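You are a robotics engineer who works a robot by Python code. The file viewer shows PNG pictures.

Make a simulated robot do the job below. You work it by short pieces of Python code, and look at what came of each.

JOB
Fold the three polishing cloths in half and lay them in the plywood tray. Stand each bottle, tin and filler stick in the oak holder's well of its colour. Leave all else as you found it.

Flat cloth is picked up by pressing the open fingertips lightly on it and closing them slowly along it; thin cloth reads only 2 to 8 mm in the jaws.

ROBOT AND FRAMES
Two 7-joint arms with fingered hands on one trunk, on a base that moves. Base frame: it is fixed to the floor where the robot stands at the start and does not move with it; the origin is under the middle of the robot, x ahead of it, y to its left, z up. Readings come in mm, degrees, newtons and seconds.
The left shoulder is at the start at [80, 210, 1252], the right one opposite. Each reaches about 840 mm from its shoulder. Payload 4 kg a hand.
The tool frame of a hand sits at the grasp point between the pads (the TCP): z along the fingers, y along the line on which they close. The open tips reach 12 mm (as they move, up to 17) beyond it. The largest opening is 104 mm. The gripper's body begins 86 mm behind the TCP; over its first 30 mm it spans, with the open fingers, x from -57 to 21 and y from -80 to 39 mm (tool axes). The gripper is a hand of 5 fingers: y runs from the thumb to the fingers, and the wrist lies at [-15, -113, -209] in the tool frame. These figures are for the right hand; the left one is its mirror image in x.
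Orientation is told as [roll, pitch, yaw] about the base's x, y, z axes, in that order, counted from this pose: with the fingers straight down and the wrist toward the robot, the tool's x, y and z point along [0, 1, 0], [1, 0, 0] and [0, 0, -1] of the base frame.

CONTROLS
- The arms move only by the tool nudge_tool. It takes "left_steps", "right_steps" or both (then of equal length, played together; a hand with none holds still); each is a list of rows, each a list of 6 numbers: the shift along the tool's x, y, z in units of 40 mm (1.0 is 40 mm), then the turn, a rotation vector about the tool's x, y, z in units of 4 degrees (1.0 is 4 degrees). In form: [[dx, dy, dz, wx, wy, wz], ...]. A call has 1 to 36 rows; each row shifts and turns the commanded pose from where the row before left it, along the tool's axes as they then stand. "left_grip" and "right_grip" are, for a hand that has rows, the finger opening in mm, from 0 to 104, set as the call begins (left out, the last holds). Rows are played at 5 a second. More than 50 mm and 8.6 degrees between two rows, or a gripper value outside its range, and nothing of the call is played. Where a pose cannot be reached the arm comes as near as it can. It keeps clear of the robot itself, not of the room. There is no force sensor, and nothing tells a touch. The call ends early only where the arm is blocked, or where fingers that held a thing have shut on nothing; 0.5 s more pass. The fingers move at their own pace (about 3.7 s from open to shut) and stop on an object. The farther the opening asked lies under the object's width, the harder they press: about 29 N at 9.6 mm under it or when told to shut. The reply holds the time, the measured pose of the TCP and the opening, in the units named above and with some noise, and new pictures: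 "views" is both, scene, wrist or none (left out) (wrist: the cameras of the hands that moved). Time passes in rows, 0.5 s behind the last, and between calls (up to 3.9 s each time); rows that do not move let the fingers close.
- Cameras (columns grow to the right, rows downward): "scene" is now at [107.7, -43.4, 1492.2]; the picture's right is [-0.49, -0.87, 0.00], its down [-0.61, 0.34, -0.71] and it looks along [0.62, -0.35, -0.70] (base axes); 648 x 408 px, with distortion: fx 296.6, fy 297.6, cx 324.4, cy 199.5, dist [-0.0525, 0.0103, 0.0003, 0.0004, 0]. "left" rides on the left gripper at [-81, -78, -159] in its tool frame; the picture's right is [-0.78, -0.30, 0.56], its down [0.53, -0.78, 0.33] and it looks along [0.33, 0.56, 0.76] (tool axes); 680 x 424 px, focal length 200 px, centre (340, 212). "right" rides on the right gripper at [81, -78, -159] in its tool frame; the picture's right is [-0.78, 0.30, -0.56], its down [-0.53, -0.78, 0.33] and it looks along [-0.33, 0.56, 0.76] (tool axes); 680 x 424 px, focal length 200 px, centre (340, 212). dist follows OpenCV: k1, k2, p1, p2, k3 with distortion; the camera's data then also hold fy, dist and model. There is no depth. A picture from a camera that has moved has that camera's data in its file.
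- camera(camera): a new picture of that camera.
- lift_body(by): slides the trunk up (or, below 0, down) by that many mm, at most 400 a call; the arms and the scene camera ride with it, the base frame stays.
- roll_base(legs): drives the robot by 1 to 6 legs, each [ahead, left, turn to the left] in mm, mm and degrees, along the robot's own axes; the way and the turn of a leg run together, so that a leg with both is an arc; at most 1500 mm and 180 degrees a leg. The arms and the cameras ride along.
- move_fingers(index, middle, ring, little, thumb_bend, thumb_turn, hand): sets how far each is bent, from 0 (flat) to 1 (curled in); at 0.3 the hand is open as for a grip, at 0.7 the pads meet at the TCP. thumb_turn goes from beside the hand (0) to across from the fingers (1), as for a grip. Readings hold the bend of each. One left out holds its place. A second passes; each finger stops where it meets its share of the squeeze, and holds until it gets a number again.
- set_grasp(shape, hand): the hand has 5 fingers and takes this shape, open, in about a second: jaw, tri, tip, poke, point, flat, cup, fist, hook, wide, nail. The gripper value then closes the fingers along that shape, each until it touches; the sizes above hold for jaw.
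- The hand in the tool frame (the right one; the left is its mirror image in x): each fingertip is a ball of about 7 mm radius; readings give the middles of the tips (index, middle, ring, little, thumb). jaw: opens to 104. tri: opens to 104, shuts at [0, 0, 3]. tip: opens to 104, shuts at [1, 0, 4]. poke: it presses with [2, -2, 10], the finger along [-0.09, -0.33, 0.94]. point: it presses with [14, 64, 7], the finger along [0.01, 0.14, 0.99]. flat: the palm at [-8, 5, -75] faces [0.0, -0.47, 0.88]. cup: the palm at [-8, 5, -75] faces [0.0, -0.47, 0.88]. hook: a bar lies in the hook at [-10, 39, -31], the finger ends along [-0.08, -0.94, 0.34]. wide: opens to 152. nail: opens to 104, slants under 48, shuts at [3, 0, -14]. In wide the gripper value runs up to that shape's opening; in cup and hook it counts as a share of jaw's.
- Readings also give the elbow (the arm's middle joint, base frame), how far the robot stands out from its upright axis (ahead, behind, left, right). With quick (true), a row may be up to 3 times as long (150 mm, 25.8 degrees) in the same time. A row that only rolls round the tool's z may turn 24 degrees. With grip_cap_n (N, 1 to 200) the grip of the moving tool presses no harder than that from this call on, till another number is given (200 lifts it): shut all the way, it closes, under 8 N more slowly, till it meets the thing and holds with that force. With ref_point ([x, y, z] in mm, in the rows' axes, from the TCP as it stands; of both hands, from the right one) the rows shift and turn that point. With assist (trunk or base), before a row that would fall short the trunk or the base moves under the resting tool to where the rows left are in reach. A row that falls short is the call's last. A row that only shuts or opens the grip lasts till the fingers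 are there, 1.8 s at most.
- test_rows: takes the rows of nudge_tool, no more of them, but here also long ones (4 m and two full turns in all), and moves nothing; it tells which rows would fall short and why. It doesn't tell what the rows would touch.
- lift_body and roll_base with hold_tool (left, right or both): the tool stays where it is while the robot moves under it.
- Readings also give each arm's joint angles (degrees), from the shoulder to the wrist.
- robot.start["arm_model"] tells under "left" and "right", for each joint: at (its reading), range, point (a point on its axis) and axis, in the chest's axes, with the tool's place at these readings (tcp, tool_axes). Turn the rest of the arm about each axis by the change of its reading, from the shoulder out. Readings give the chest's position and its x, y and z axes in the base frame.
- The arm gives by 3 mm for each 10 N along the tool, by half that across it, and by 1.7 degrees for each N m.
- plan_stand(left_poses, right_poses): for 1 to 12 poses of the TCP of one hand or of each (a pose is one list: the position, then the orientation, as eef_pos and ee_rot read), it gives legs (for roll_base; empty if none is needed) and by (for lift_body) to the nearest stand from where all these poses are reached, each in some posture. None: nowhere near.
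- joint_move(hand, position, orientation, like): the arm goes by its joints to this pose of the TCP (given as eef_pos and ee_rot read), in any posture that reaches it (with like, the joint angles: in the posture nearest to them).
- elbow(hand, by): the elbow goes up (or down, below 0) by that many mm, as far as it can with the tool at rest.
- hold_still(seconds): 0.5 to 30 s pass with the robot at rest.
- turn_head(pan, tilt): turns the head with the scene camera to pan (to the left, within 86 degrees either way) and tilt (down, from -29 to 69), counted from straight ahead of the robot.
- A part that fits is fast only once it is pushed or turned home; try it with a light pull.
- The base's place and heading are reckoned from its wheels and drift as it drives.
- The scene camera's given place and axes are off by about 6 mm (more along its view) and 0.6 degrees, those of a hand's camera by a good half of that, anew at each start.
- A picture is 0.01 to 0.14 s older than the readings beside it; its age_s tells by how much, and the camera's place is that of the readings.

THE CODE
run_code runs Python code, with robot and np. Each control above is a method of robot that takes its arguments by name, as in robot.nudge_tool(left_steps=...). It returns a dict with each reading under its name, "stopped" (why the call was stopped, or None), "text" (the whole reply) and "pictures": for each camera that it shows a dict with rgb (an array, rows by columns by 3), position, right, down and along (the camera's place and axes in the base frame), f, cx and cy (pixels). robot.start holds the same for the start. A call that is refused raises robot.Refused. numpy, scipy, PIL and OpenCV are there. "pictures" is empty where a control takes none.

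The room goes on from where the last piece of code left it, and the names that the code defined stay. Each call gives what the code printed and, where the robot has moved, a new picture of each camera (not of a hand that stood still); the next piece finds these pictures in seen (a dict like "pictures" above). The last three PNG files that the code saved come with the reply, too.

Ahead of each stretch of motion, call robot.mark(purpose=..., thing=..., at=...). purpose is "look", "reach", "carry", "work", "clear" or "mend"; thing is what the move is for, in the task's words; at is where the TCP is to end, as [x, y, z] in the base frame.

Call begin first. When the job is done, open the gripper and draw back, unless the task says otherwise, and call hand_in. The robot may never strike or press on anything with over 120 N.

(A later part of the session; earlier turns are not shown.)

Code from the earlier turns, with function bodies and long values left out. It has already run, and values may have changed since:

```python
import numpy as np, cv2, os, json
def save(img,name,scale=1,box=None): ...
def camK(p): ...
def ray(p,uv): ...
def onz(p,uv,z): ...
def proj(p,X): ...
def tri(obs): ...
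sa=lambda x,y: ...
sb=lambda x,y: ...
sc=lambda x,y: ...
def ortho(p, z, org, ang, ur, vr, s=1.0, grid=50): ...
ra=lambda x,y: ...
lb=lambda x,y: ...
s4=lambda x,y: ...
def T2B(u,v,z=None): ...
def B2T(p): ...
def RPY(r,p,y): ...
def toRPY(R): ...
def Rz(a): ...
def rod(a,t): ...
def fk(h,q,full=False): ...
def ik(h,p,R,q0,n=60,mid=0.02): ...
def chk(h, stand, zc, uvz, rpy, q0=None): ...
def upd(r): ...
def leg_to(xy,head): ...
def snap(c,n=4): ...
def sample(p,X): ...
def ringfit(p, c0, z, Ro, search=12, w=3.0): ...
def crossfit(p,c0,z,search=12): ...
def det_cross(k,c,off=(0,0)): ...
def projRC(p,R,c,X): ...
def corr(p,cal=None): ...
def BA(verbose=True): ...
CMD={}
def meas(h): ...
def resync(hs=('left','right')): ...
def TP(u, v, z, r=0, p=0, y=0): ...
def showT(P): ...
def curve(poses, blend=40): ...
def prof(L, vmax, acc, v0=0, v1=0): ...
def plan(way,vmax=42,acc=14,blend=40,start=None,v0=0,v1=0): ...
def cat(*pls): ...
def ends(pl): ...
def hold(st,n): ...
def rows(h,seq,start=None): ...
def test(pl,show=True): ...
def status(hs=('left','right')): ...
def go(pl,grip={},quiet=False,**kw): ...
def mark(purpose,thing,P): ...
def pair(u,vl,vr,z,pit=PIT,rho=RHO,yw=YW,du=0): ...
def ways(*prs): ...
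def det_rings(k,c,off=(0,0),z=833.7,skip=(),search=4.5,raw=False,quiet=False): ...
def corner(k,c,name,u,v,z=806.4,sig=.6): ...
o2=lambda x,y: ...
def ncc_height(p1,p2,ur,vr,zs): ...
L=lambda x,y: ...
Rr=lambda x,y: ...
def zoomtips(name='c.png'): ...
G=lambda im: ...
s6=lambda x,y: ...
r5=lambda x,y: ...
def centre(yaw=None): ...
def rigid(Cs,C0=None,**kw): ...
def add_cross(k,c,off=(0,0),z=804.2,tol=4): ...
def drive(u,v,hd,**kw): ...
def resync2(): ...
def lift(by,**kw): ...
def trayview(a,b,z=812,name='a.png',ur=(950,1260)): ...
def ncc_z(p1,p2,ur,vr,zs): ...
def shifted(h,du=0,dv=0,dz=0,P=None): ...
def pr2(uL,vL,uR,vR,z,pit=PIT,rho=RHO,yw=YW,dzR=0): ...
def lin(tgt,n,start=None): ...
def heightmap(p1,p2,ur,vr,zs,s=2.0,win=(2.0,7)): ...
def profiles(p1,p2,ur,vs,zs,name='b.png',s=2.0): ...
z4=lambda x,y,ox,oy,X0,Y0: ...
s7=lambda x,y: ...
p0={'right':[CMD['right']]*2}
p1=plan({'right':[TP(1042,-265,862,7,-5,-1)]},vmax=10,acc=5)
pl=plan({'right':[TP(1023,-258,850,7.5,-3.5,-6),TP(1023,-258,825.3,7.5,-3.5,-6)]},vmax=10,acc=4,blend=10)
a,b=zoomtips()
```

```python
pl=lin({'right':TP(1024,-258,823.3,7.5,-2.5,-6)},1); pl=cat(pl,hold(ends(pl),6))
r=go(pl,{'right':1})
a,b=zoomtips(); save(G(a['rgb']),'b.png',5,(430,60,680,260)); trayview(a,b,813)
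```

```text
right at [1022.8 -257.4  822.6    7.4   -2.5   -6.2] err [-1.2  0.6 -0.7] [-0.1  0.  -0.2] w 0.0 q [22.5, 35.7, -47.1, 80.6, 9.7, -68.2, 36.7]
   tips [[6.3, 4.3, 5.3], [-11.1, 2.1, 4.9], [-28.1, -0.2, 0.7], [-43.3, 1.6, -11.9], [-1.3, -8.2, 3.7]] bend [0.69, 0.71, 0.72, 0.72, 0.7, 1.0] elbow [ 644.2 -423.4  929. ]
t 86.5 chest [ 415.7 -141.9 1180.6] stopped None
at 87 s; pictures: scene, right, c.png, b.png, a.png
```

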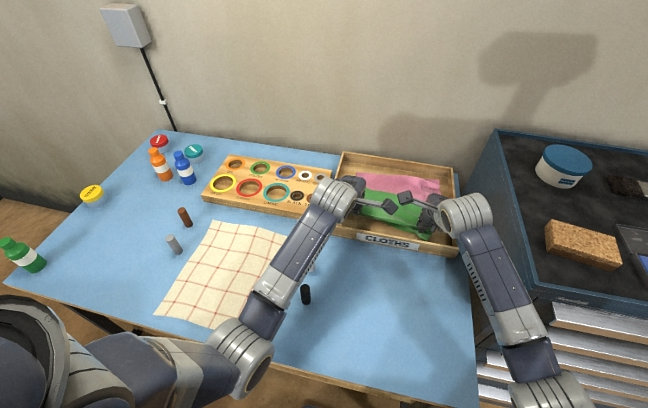

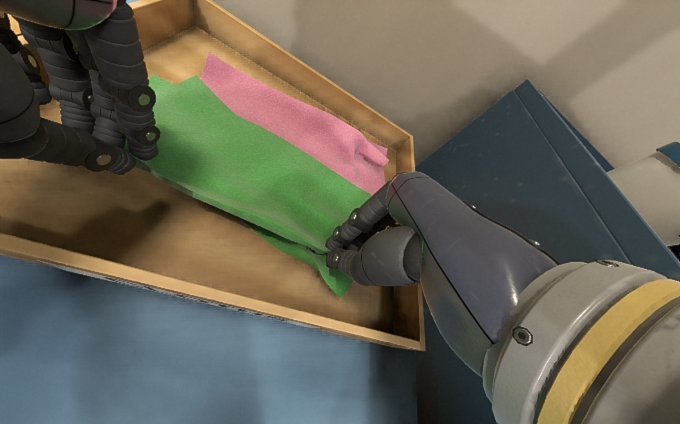

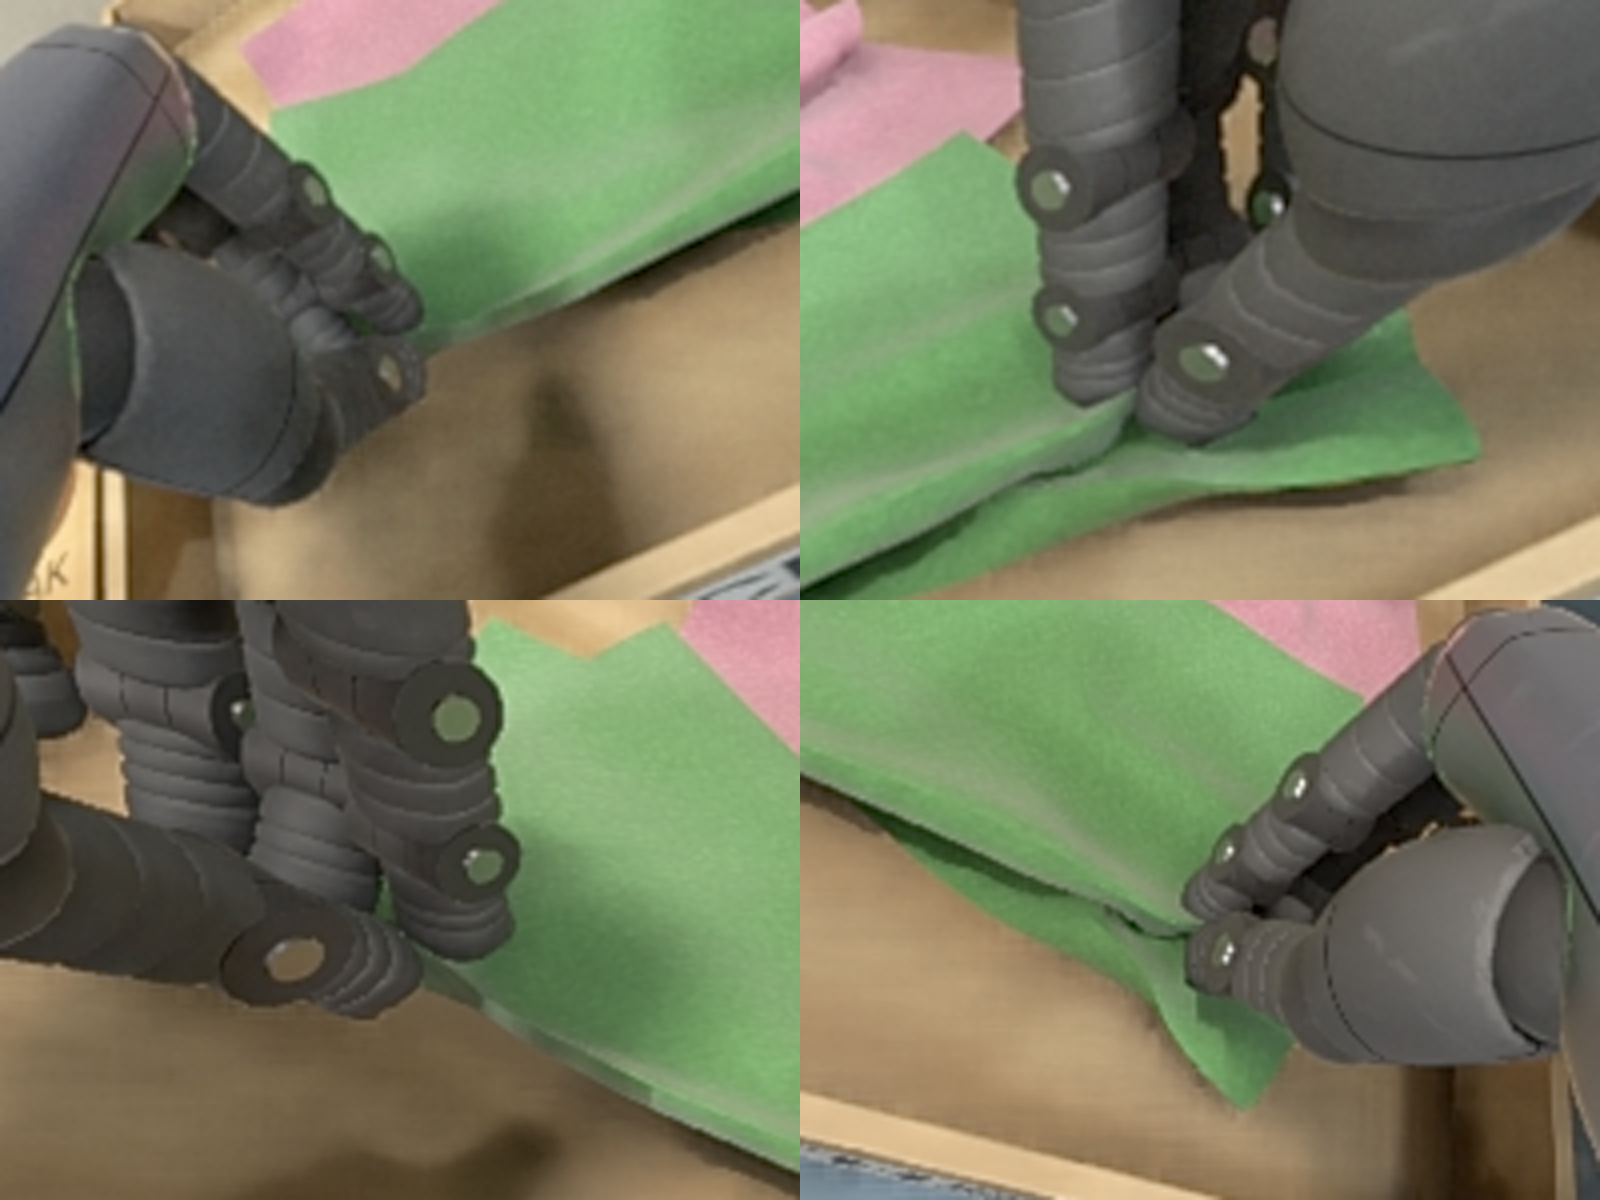

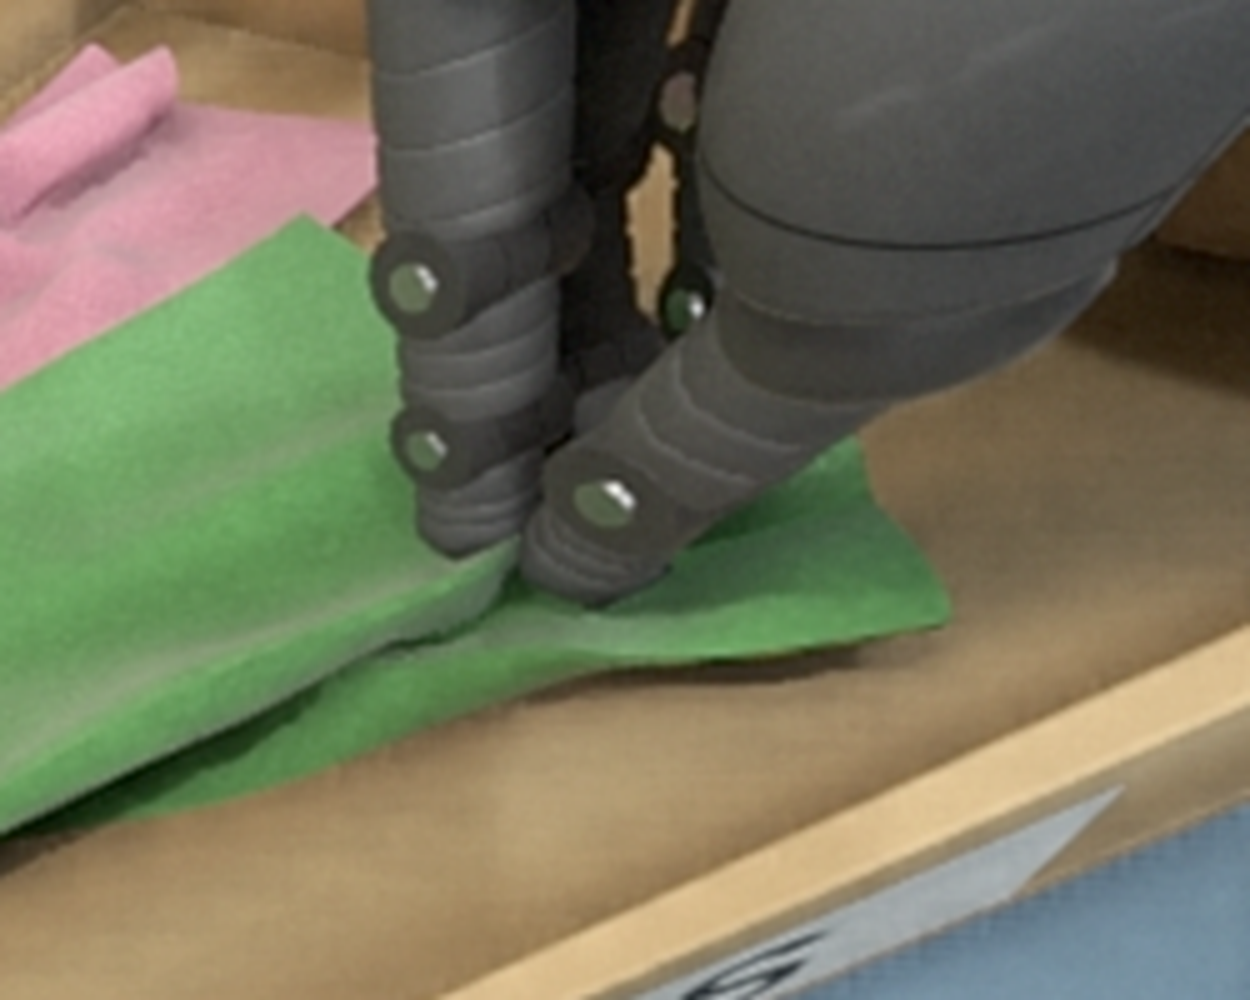

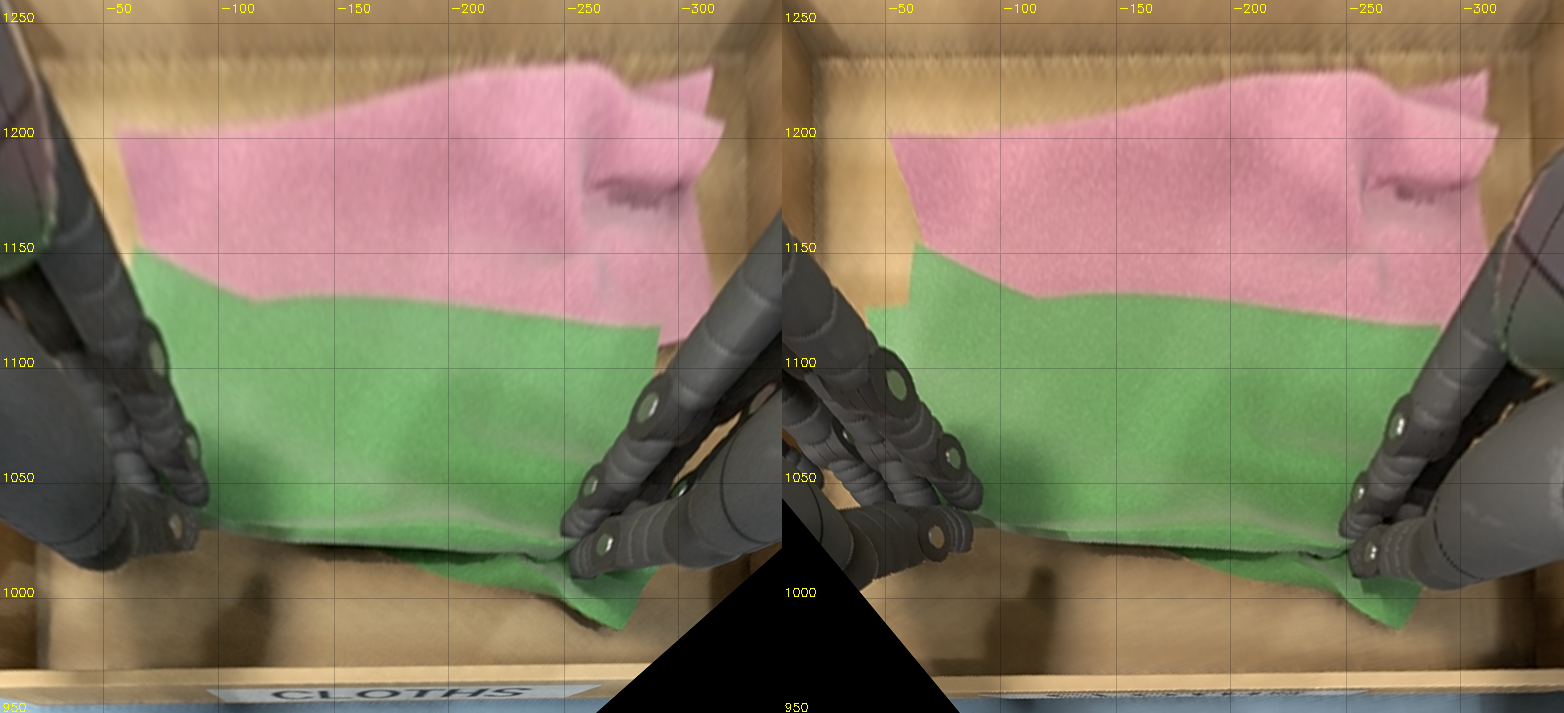

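```python
w1={'left':TP(1075,-91.5,885,-5,-6,0),'right':TP(1070,-259,885,7.5,-4,-2)}
w2={'left':TP(1125,-91.5,935,-5.5,-3,.5),'right':TP(1125,-260,935,7,-3,.5)}
w3={'left':TP(1125,-91.5,982,-5.5,-3,.5),'right':TP(1125,-260,982,7,-3,.5)}
pl=plan(ways(w1,w2,w3),vmax=16,acc=3,blend=30)
if test(pl):
    mark('mend','green polishing cloth',TP(1125,-176,982))
    r=go(pl)
    a,b=zoomtips(); s=snap('scene'); save(G(s['rgb']),'b.png',9,(320,100,480,235))
```

```text
17 rows: every row is in reach
left at [1125.5  -89.5  981.2   -5.4   -3.2    0.2] err [ 0.5  2.  -0.8] [ 0.1 -0.2 -0.3] w 0.0 q [-14.3, 64.6, -1.5, 51.5, -3.8, -75.7, 15.8]
   tips [[-6.2, 1.5, 3.7], [11.0, -2.7, 1.4], [28.1, -0.4, 1.3], [43.0, 1.1, -12.2], [-1.1, -11.9, 3.7]] bend [0.71, 0.72, 0.72, 0.72, 0.66, 1.0] elbow [ 743.9   10.9 1034. ]
right at [1124.8 -259.4  981.2    7.1   -3.2    0.7] err [-0.2  0.6 -0.8] [ 0.1 -0.2  0.2] w 0.0 q [13.3, 66.2, -38.0, 59.2, 28.7, -74.5, 24.1]
   tips [[6.3, 3.4, 4.5], [-11.1, 2.1, 4.9], [-28.1, -0.2, 0.7], [-43.3, 1.6, -11.9], [-1.3, -8.2, 3.7]] bend [0.69, 0.71, 0.72, 0.72, 0.7, 1.0] elbow [ 756.6 -418.2 1045. ]
t 90.4 chest [ 416.9 -142.1 1180.1] stopped None
at 92 s; pictures: scene, right, left, c.png, b.png
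```

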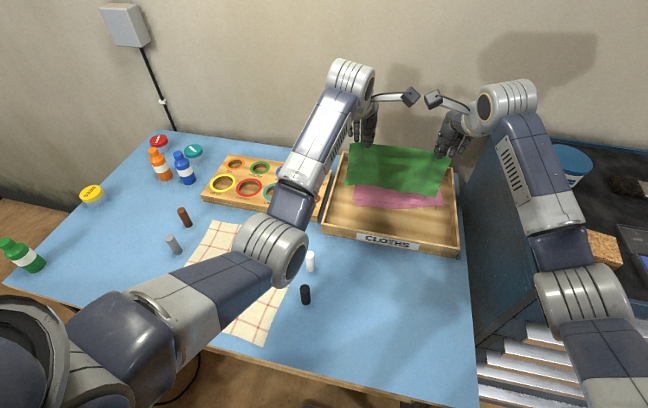

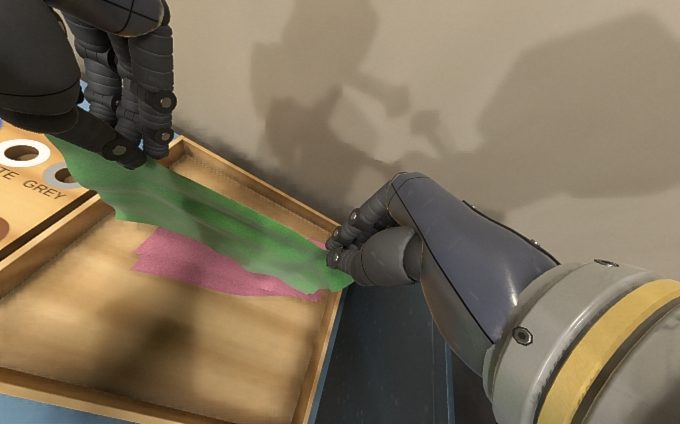

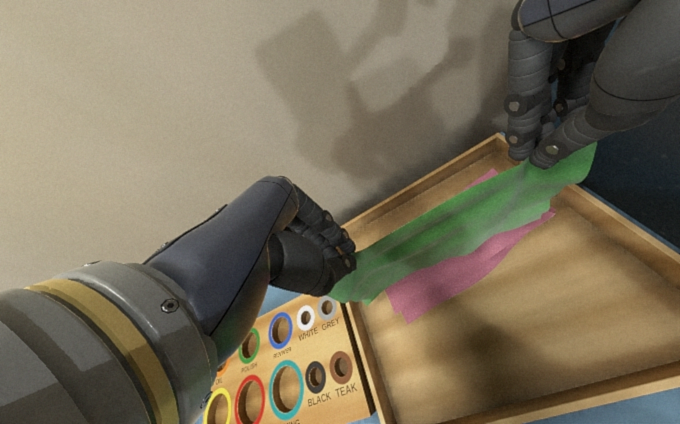

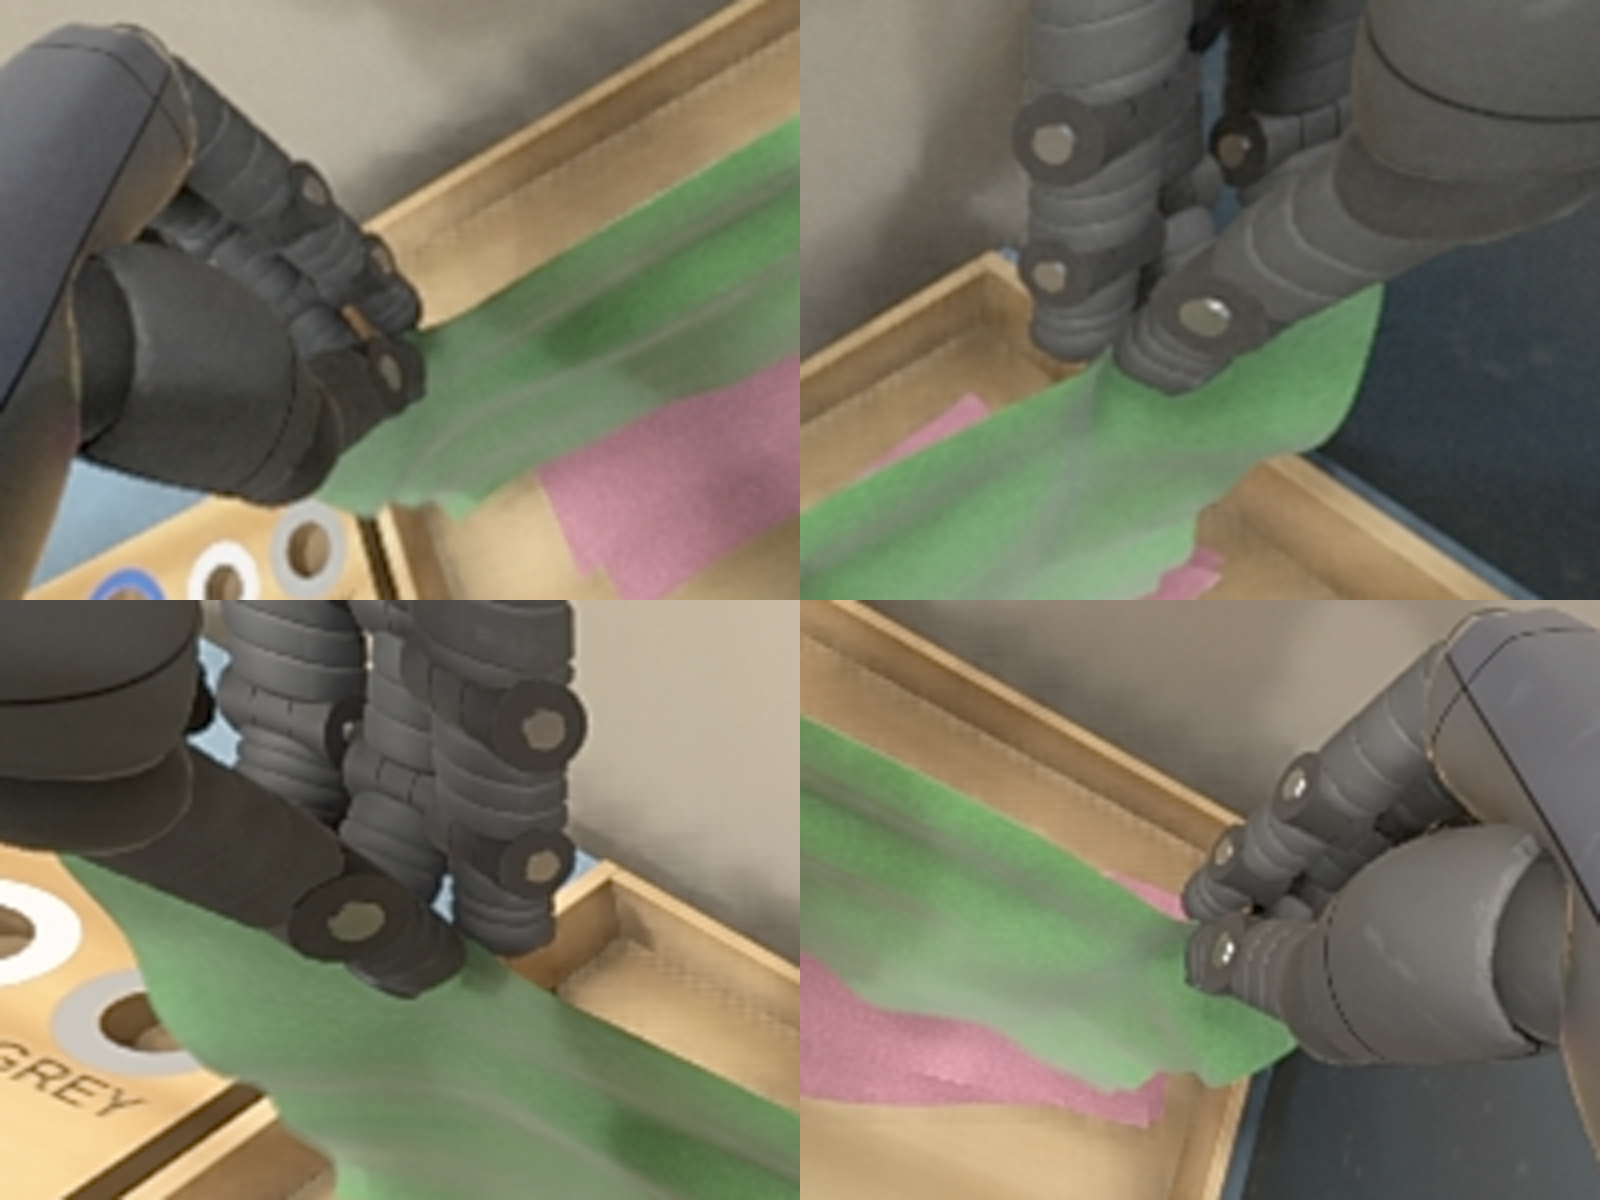

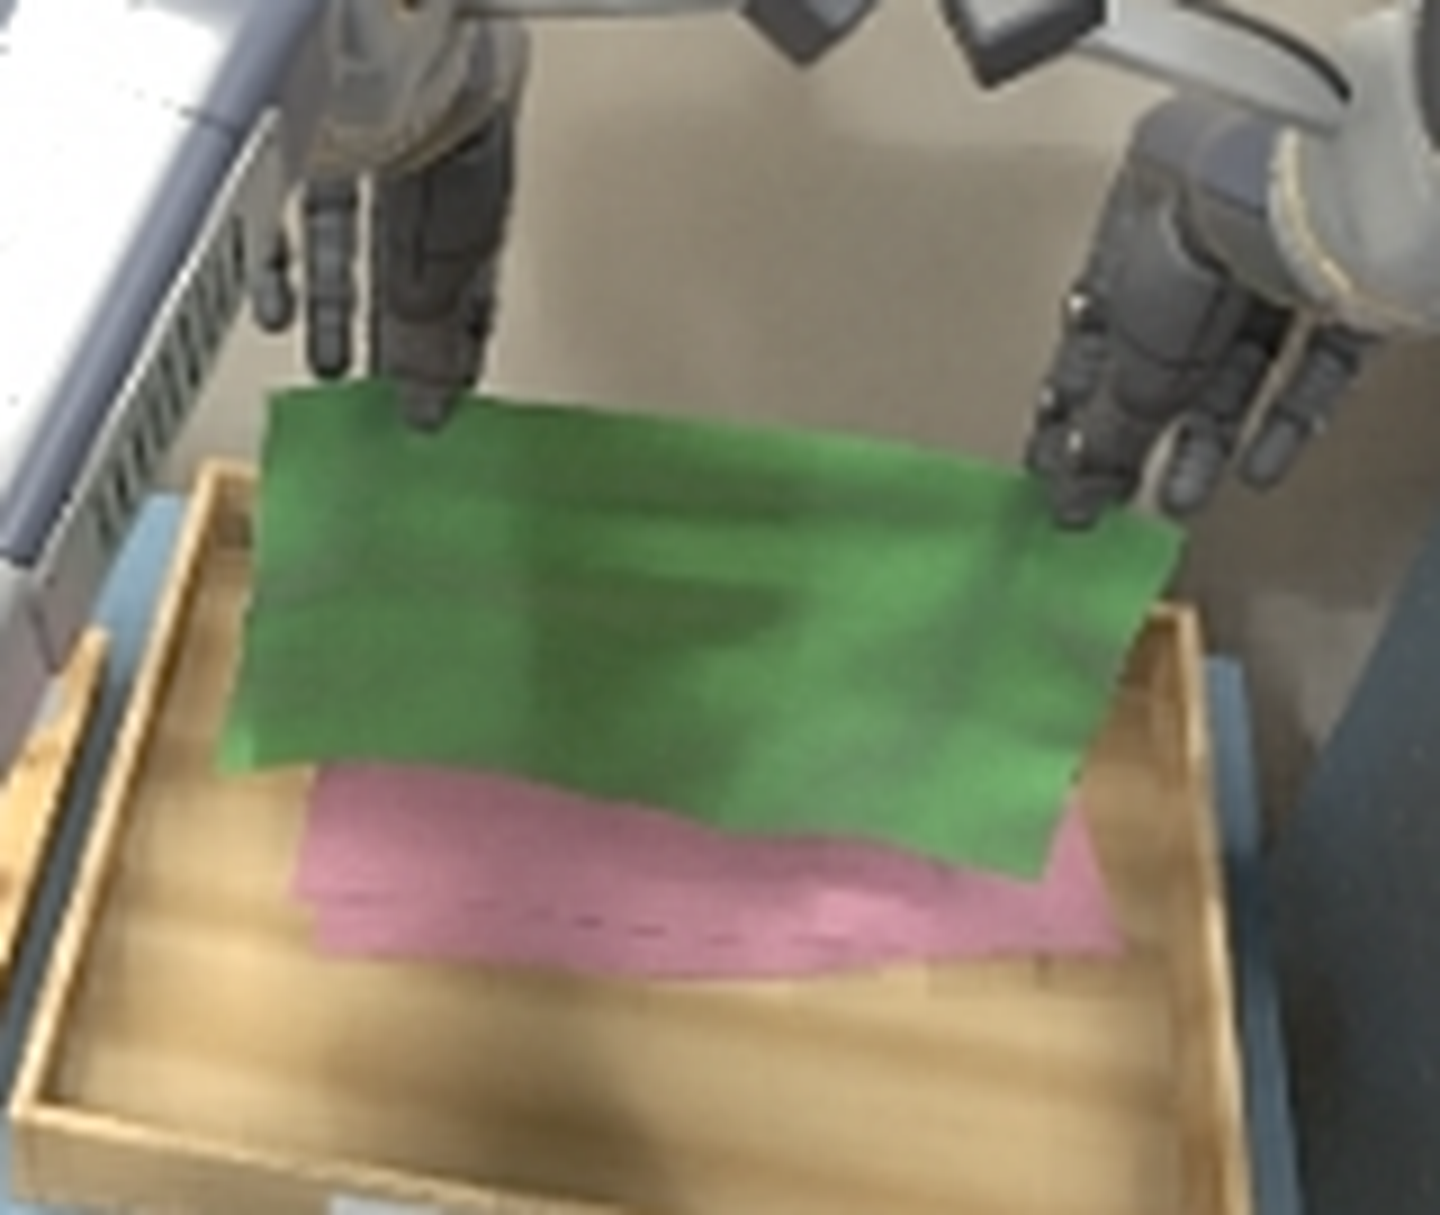

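```python
pl_,pr_,ps=corr(a),corr(b),corr(s)
s9=lambda x,y:(320+(x+.5)/9-.5,100+(y+.5)/9-.5)
for n,o in [('NL',[(pl_,z4(455,522,250,170,0,0)),(pr_,(116,218)),(ps,s9(217,772))]),('NR',[(pr_,z4(1125,1090,230,170,800,600)),(ps,s9(1040,882))])]:
    X,e=tri(o);print(n,B2T(X),e)
```

```text
NL [1106.2  -39.2  835.1] [4.3, 3.3, 1.8]
NR [1118.5 -290.9  836. ] [2.8, 2.8]
at 92 s; pictures: none, as the robot has not moved
```

```python
C0=centre(0.5);print(showT(C0)); vc=showT(C0)[1]
pl=rigid([TP(1138,vc,962,0,0,.5),TP(1119,vc,951,0,0,.5),TP(1116,vc,917,0,0,.5),TP(1052,vc,850,0,-5,.5)],C0=C0,vmax=11,acc=4,blend=[6,8,15])
if test(pl):
    mark('carry','green polishing cloth',TP(1035,-176,832))
    r=go(pl)
    a,b=snap('left'),snap('right'); trayview(a,b,813); s=snap('scene'); save(G(s['rgb']),'b.png',9,(320,135,480,270))
```

```text
[1125.  -175.8  982.     0.     0.     0.5]
18 rows: every row is in reach
left at [1052.3  -89.9  849.2   -5.4   -7.8    0.4] err [ 0.3  1.6 -0.9] [ 0.1  0.2 -0.1] w 0.0 q [-15.9, 36.1, -3.0, 72.4, -7.6, -64.1, 20.3]
   tips [[-6.2, 1.5, 3.7], [11.0, -2.7, 1.4], [28.1, -0.4, 1.3], [43.0, 1.1, -12.2], [-1.1, -11.9, 3.7]] bend [0.71, 0.72, 0.72, 0.72, 0.66, 1.0] elbow [643.6  30.  926. ]
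right at [1051.5 -259.4  848.7    6.7   -7.7    0.6] err [-0.5  0.6 -1.2] [-0.3  0.3  0.1] w 0.0 q [22.9, 39.0, -45.8, 78.7, 14.4, -62.8, 27.9]
   tips [[6.3, 3.4, 4.5], [-11.1, 2.1, 4.9], [-28.1, -0.2, 0.7], [-43.3, 1.6, -11.9], [-1.3, -8.2, 3.7]] bend [0.69, 0.71, 0.72, 0.72, 0.7, 1.0] elbow [ 656.4 -429.4  939. ]
t 95.8 chest [ 415.9 -142.  1180.6] stopped None
at 96 s; pictures: scene, right, left, a.png, b.png
```

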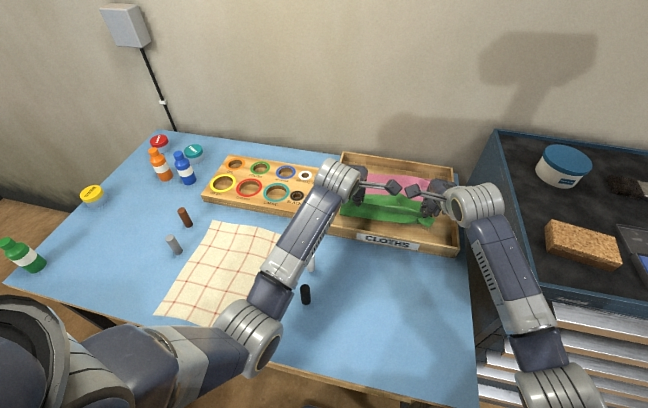

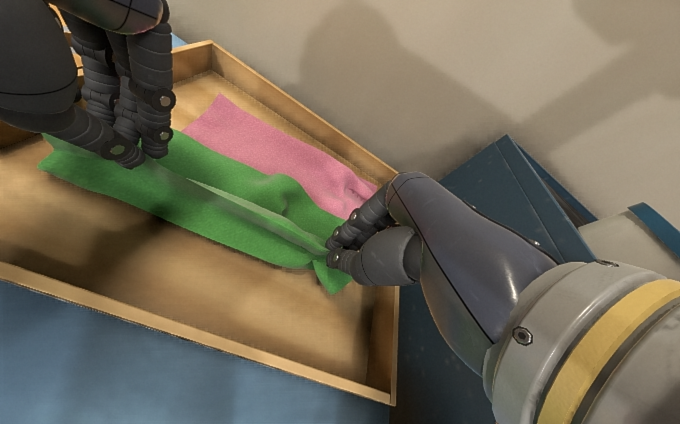

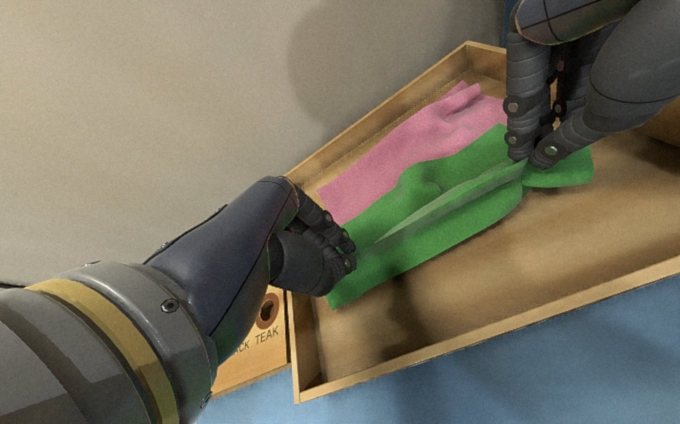

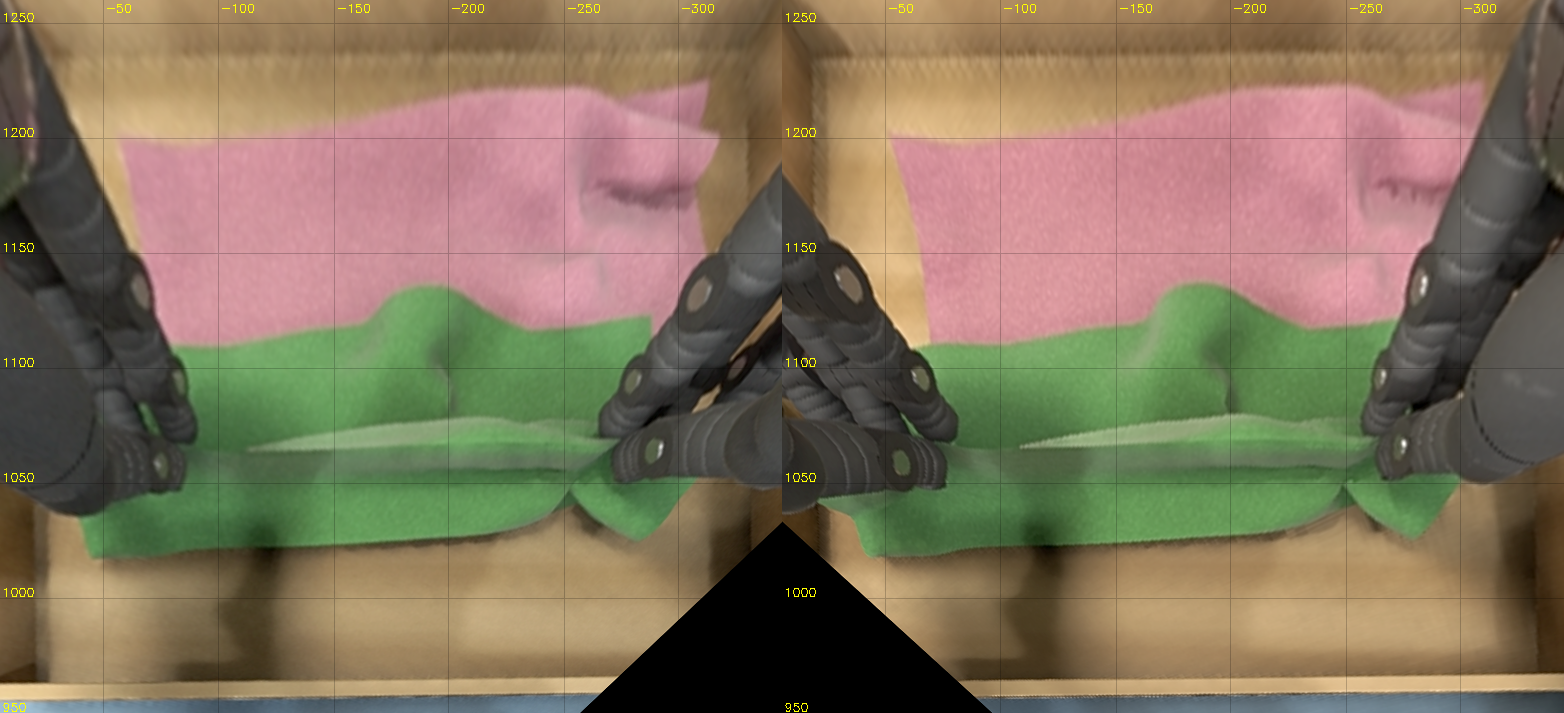

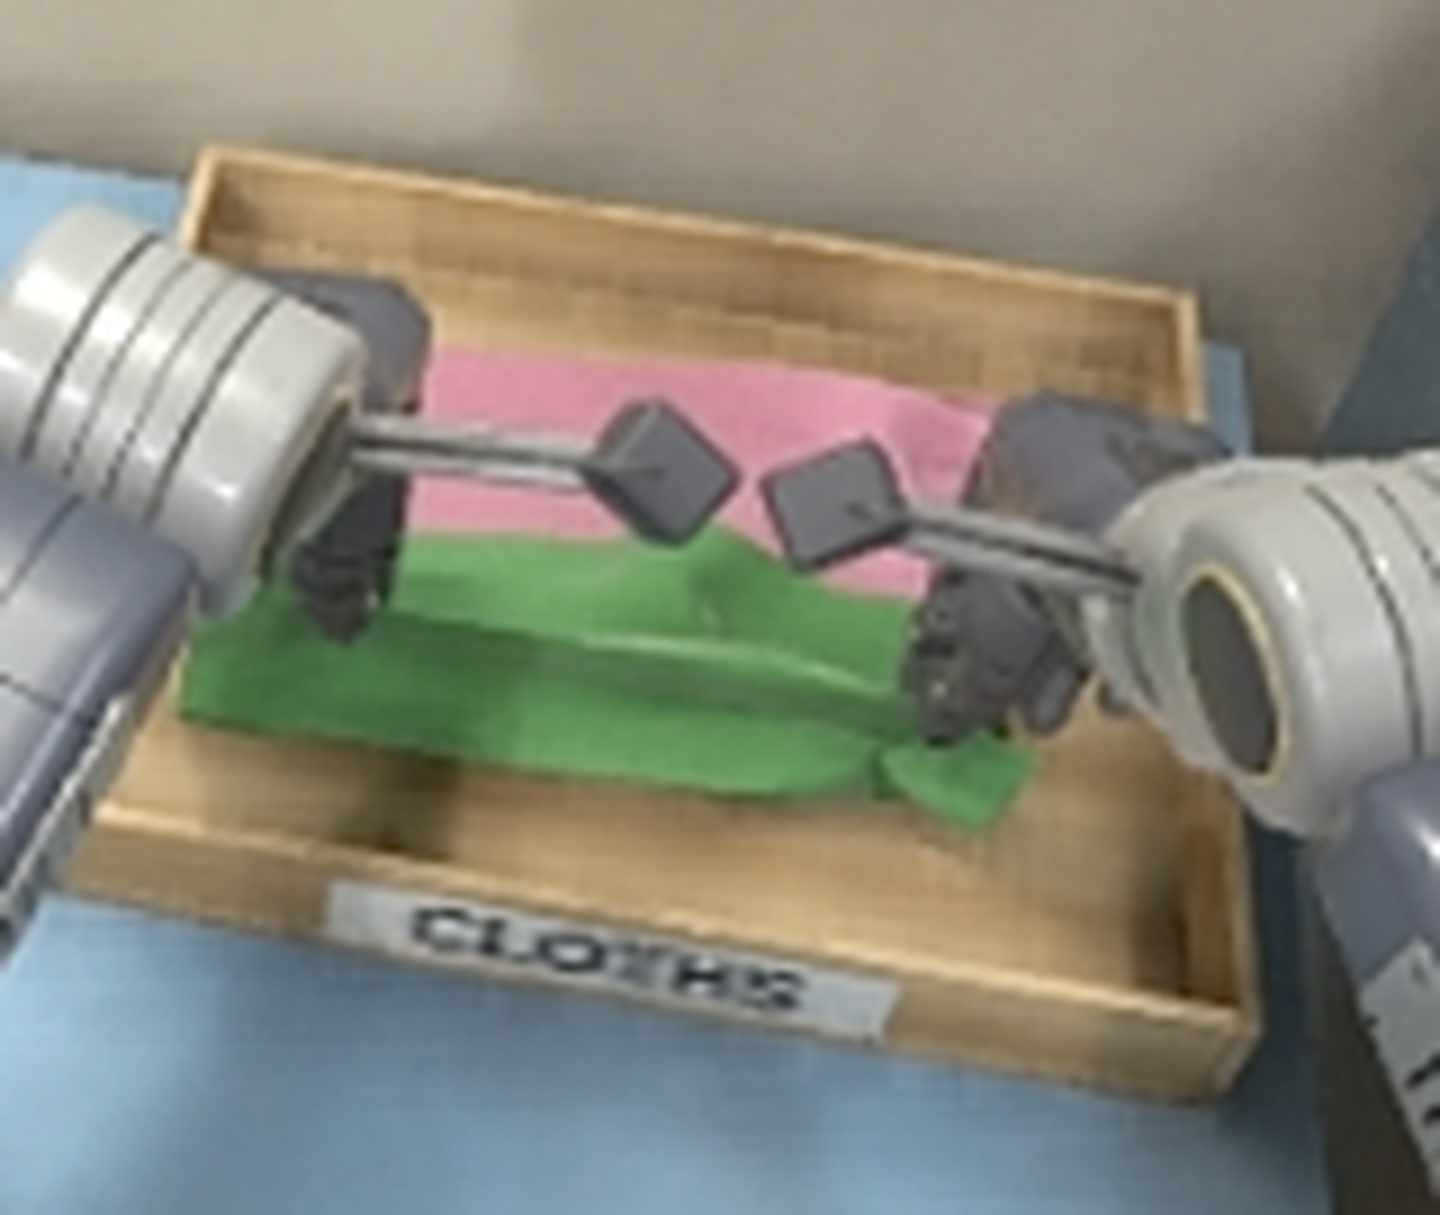

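```python
tgt={'left':TP(1016,-91,834,-5.5,-5,2.5),'right':TP(1025,-260.5,833,7,-5,2.5)}
pl=plan(ways(tgt),vmax=9,acc=4)
r=go(pl)
a,b=zoomtips(); trayview(a,b,813); s=snap('scene'); save(G(s['rgb']),'b.png',9,(320,135,480,270))
```

```text
left at [1016.   -89.4  833.4   -5.6   -4.9    2.2] err [-0.   1.6 -0.6] [-0.1  0.1 -0.3] w 0.0 q [-17.3, 30.9, -3.0, 78.4, -9.0, -68.2, 23.3]
   tips [[-7.0, 0.6, 4.3], [11.0, -2.7, 1.4], [28.1, -0.4, 1.3], [43.0, 1.1, -12.2], [-1.1, -11.9, 3.7]] bend [0.71, 0.72, 0.72, 0.72, 0.66, 1.0] elbow [620.2  32.9 913. ]
right at [1024.1 -260.3  832.     6.8   -4.9    2.5] err [-0.9  0.2 -1. ] [-0.2  0.1 -0. ] w 0.0 q [26.2, 35.7, -48.0, 82.1, 16.1, -64.7, 25.3]
   tips [[6.3, 3.4, 4.5], [-11.1, 2.1, 4.9], [-28.1, -0.2, 0.7], [-43.3, 1.6, -11.9], [-1.3, -8.2, 3.7]] bend [0.69, 0.71, 0.72, 0.72, 0.7, 1.0] elbow [ 638.8 -433.5  929. ]
t 97.5 chest [ 415.8 -142.  1180.7] stopped None
at 98 s; pictures: scene, right, left, c.png, a.png, b.png
```

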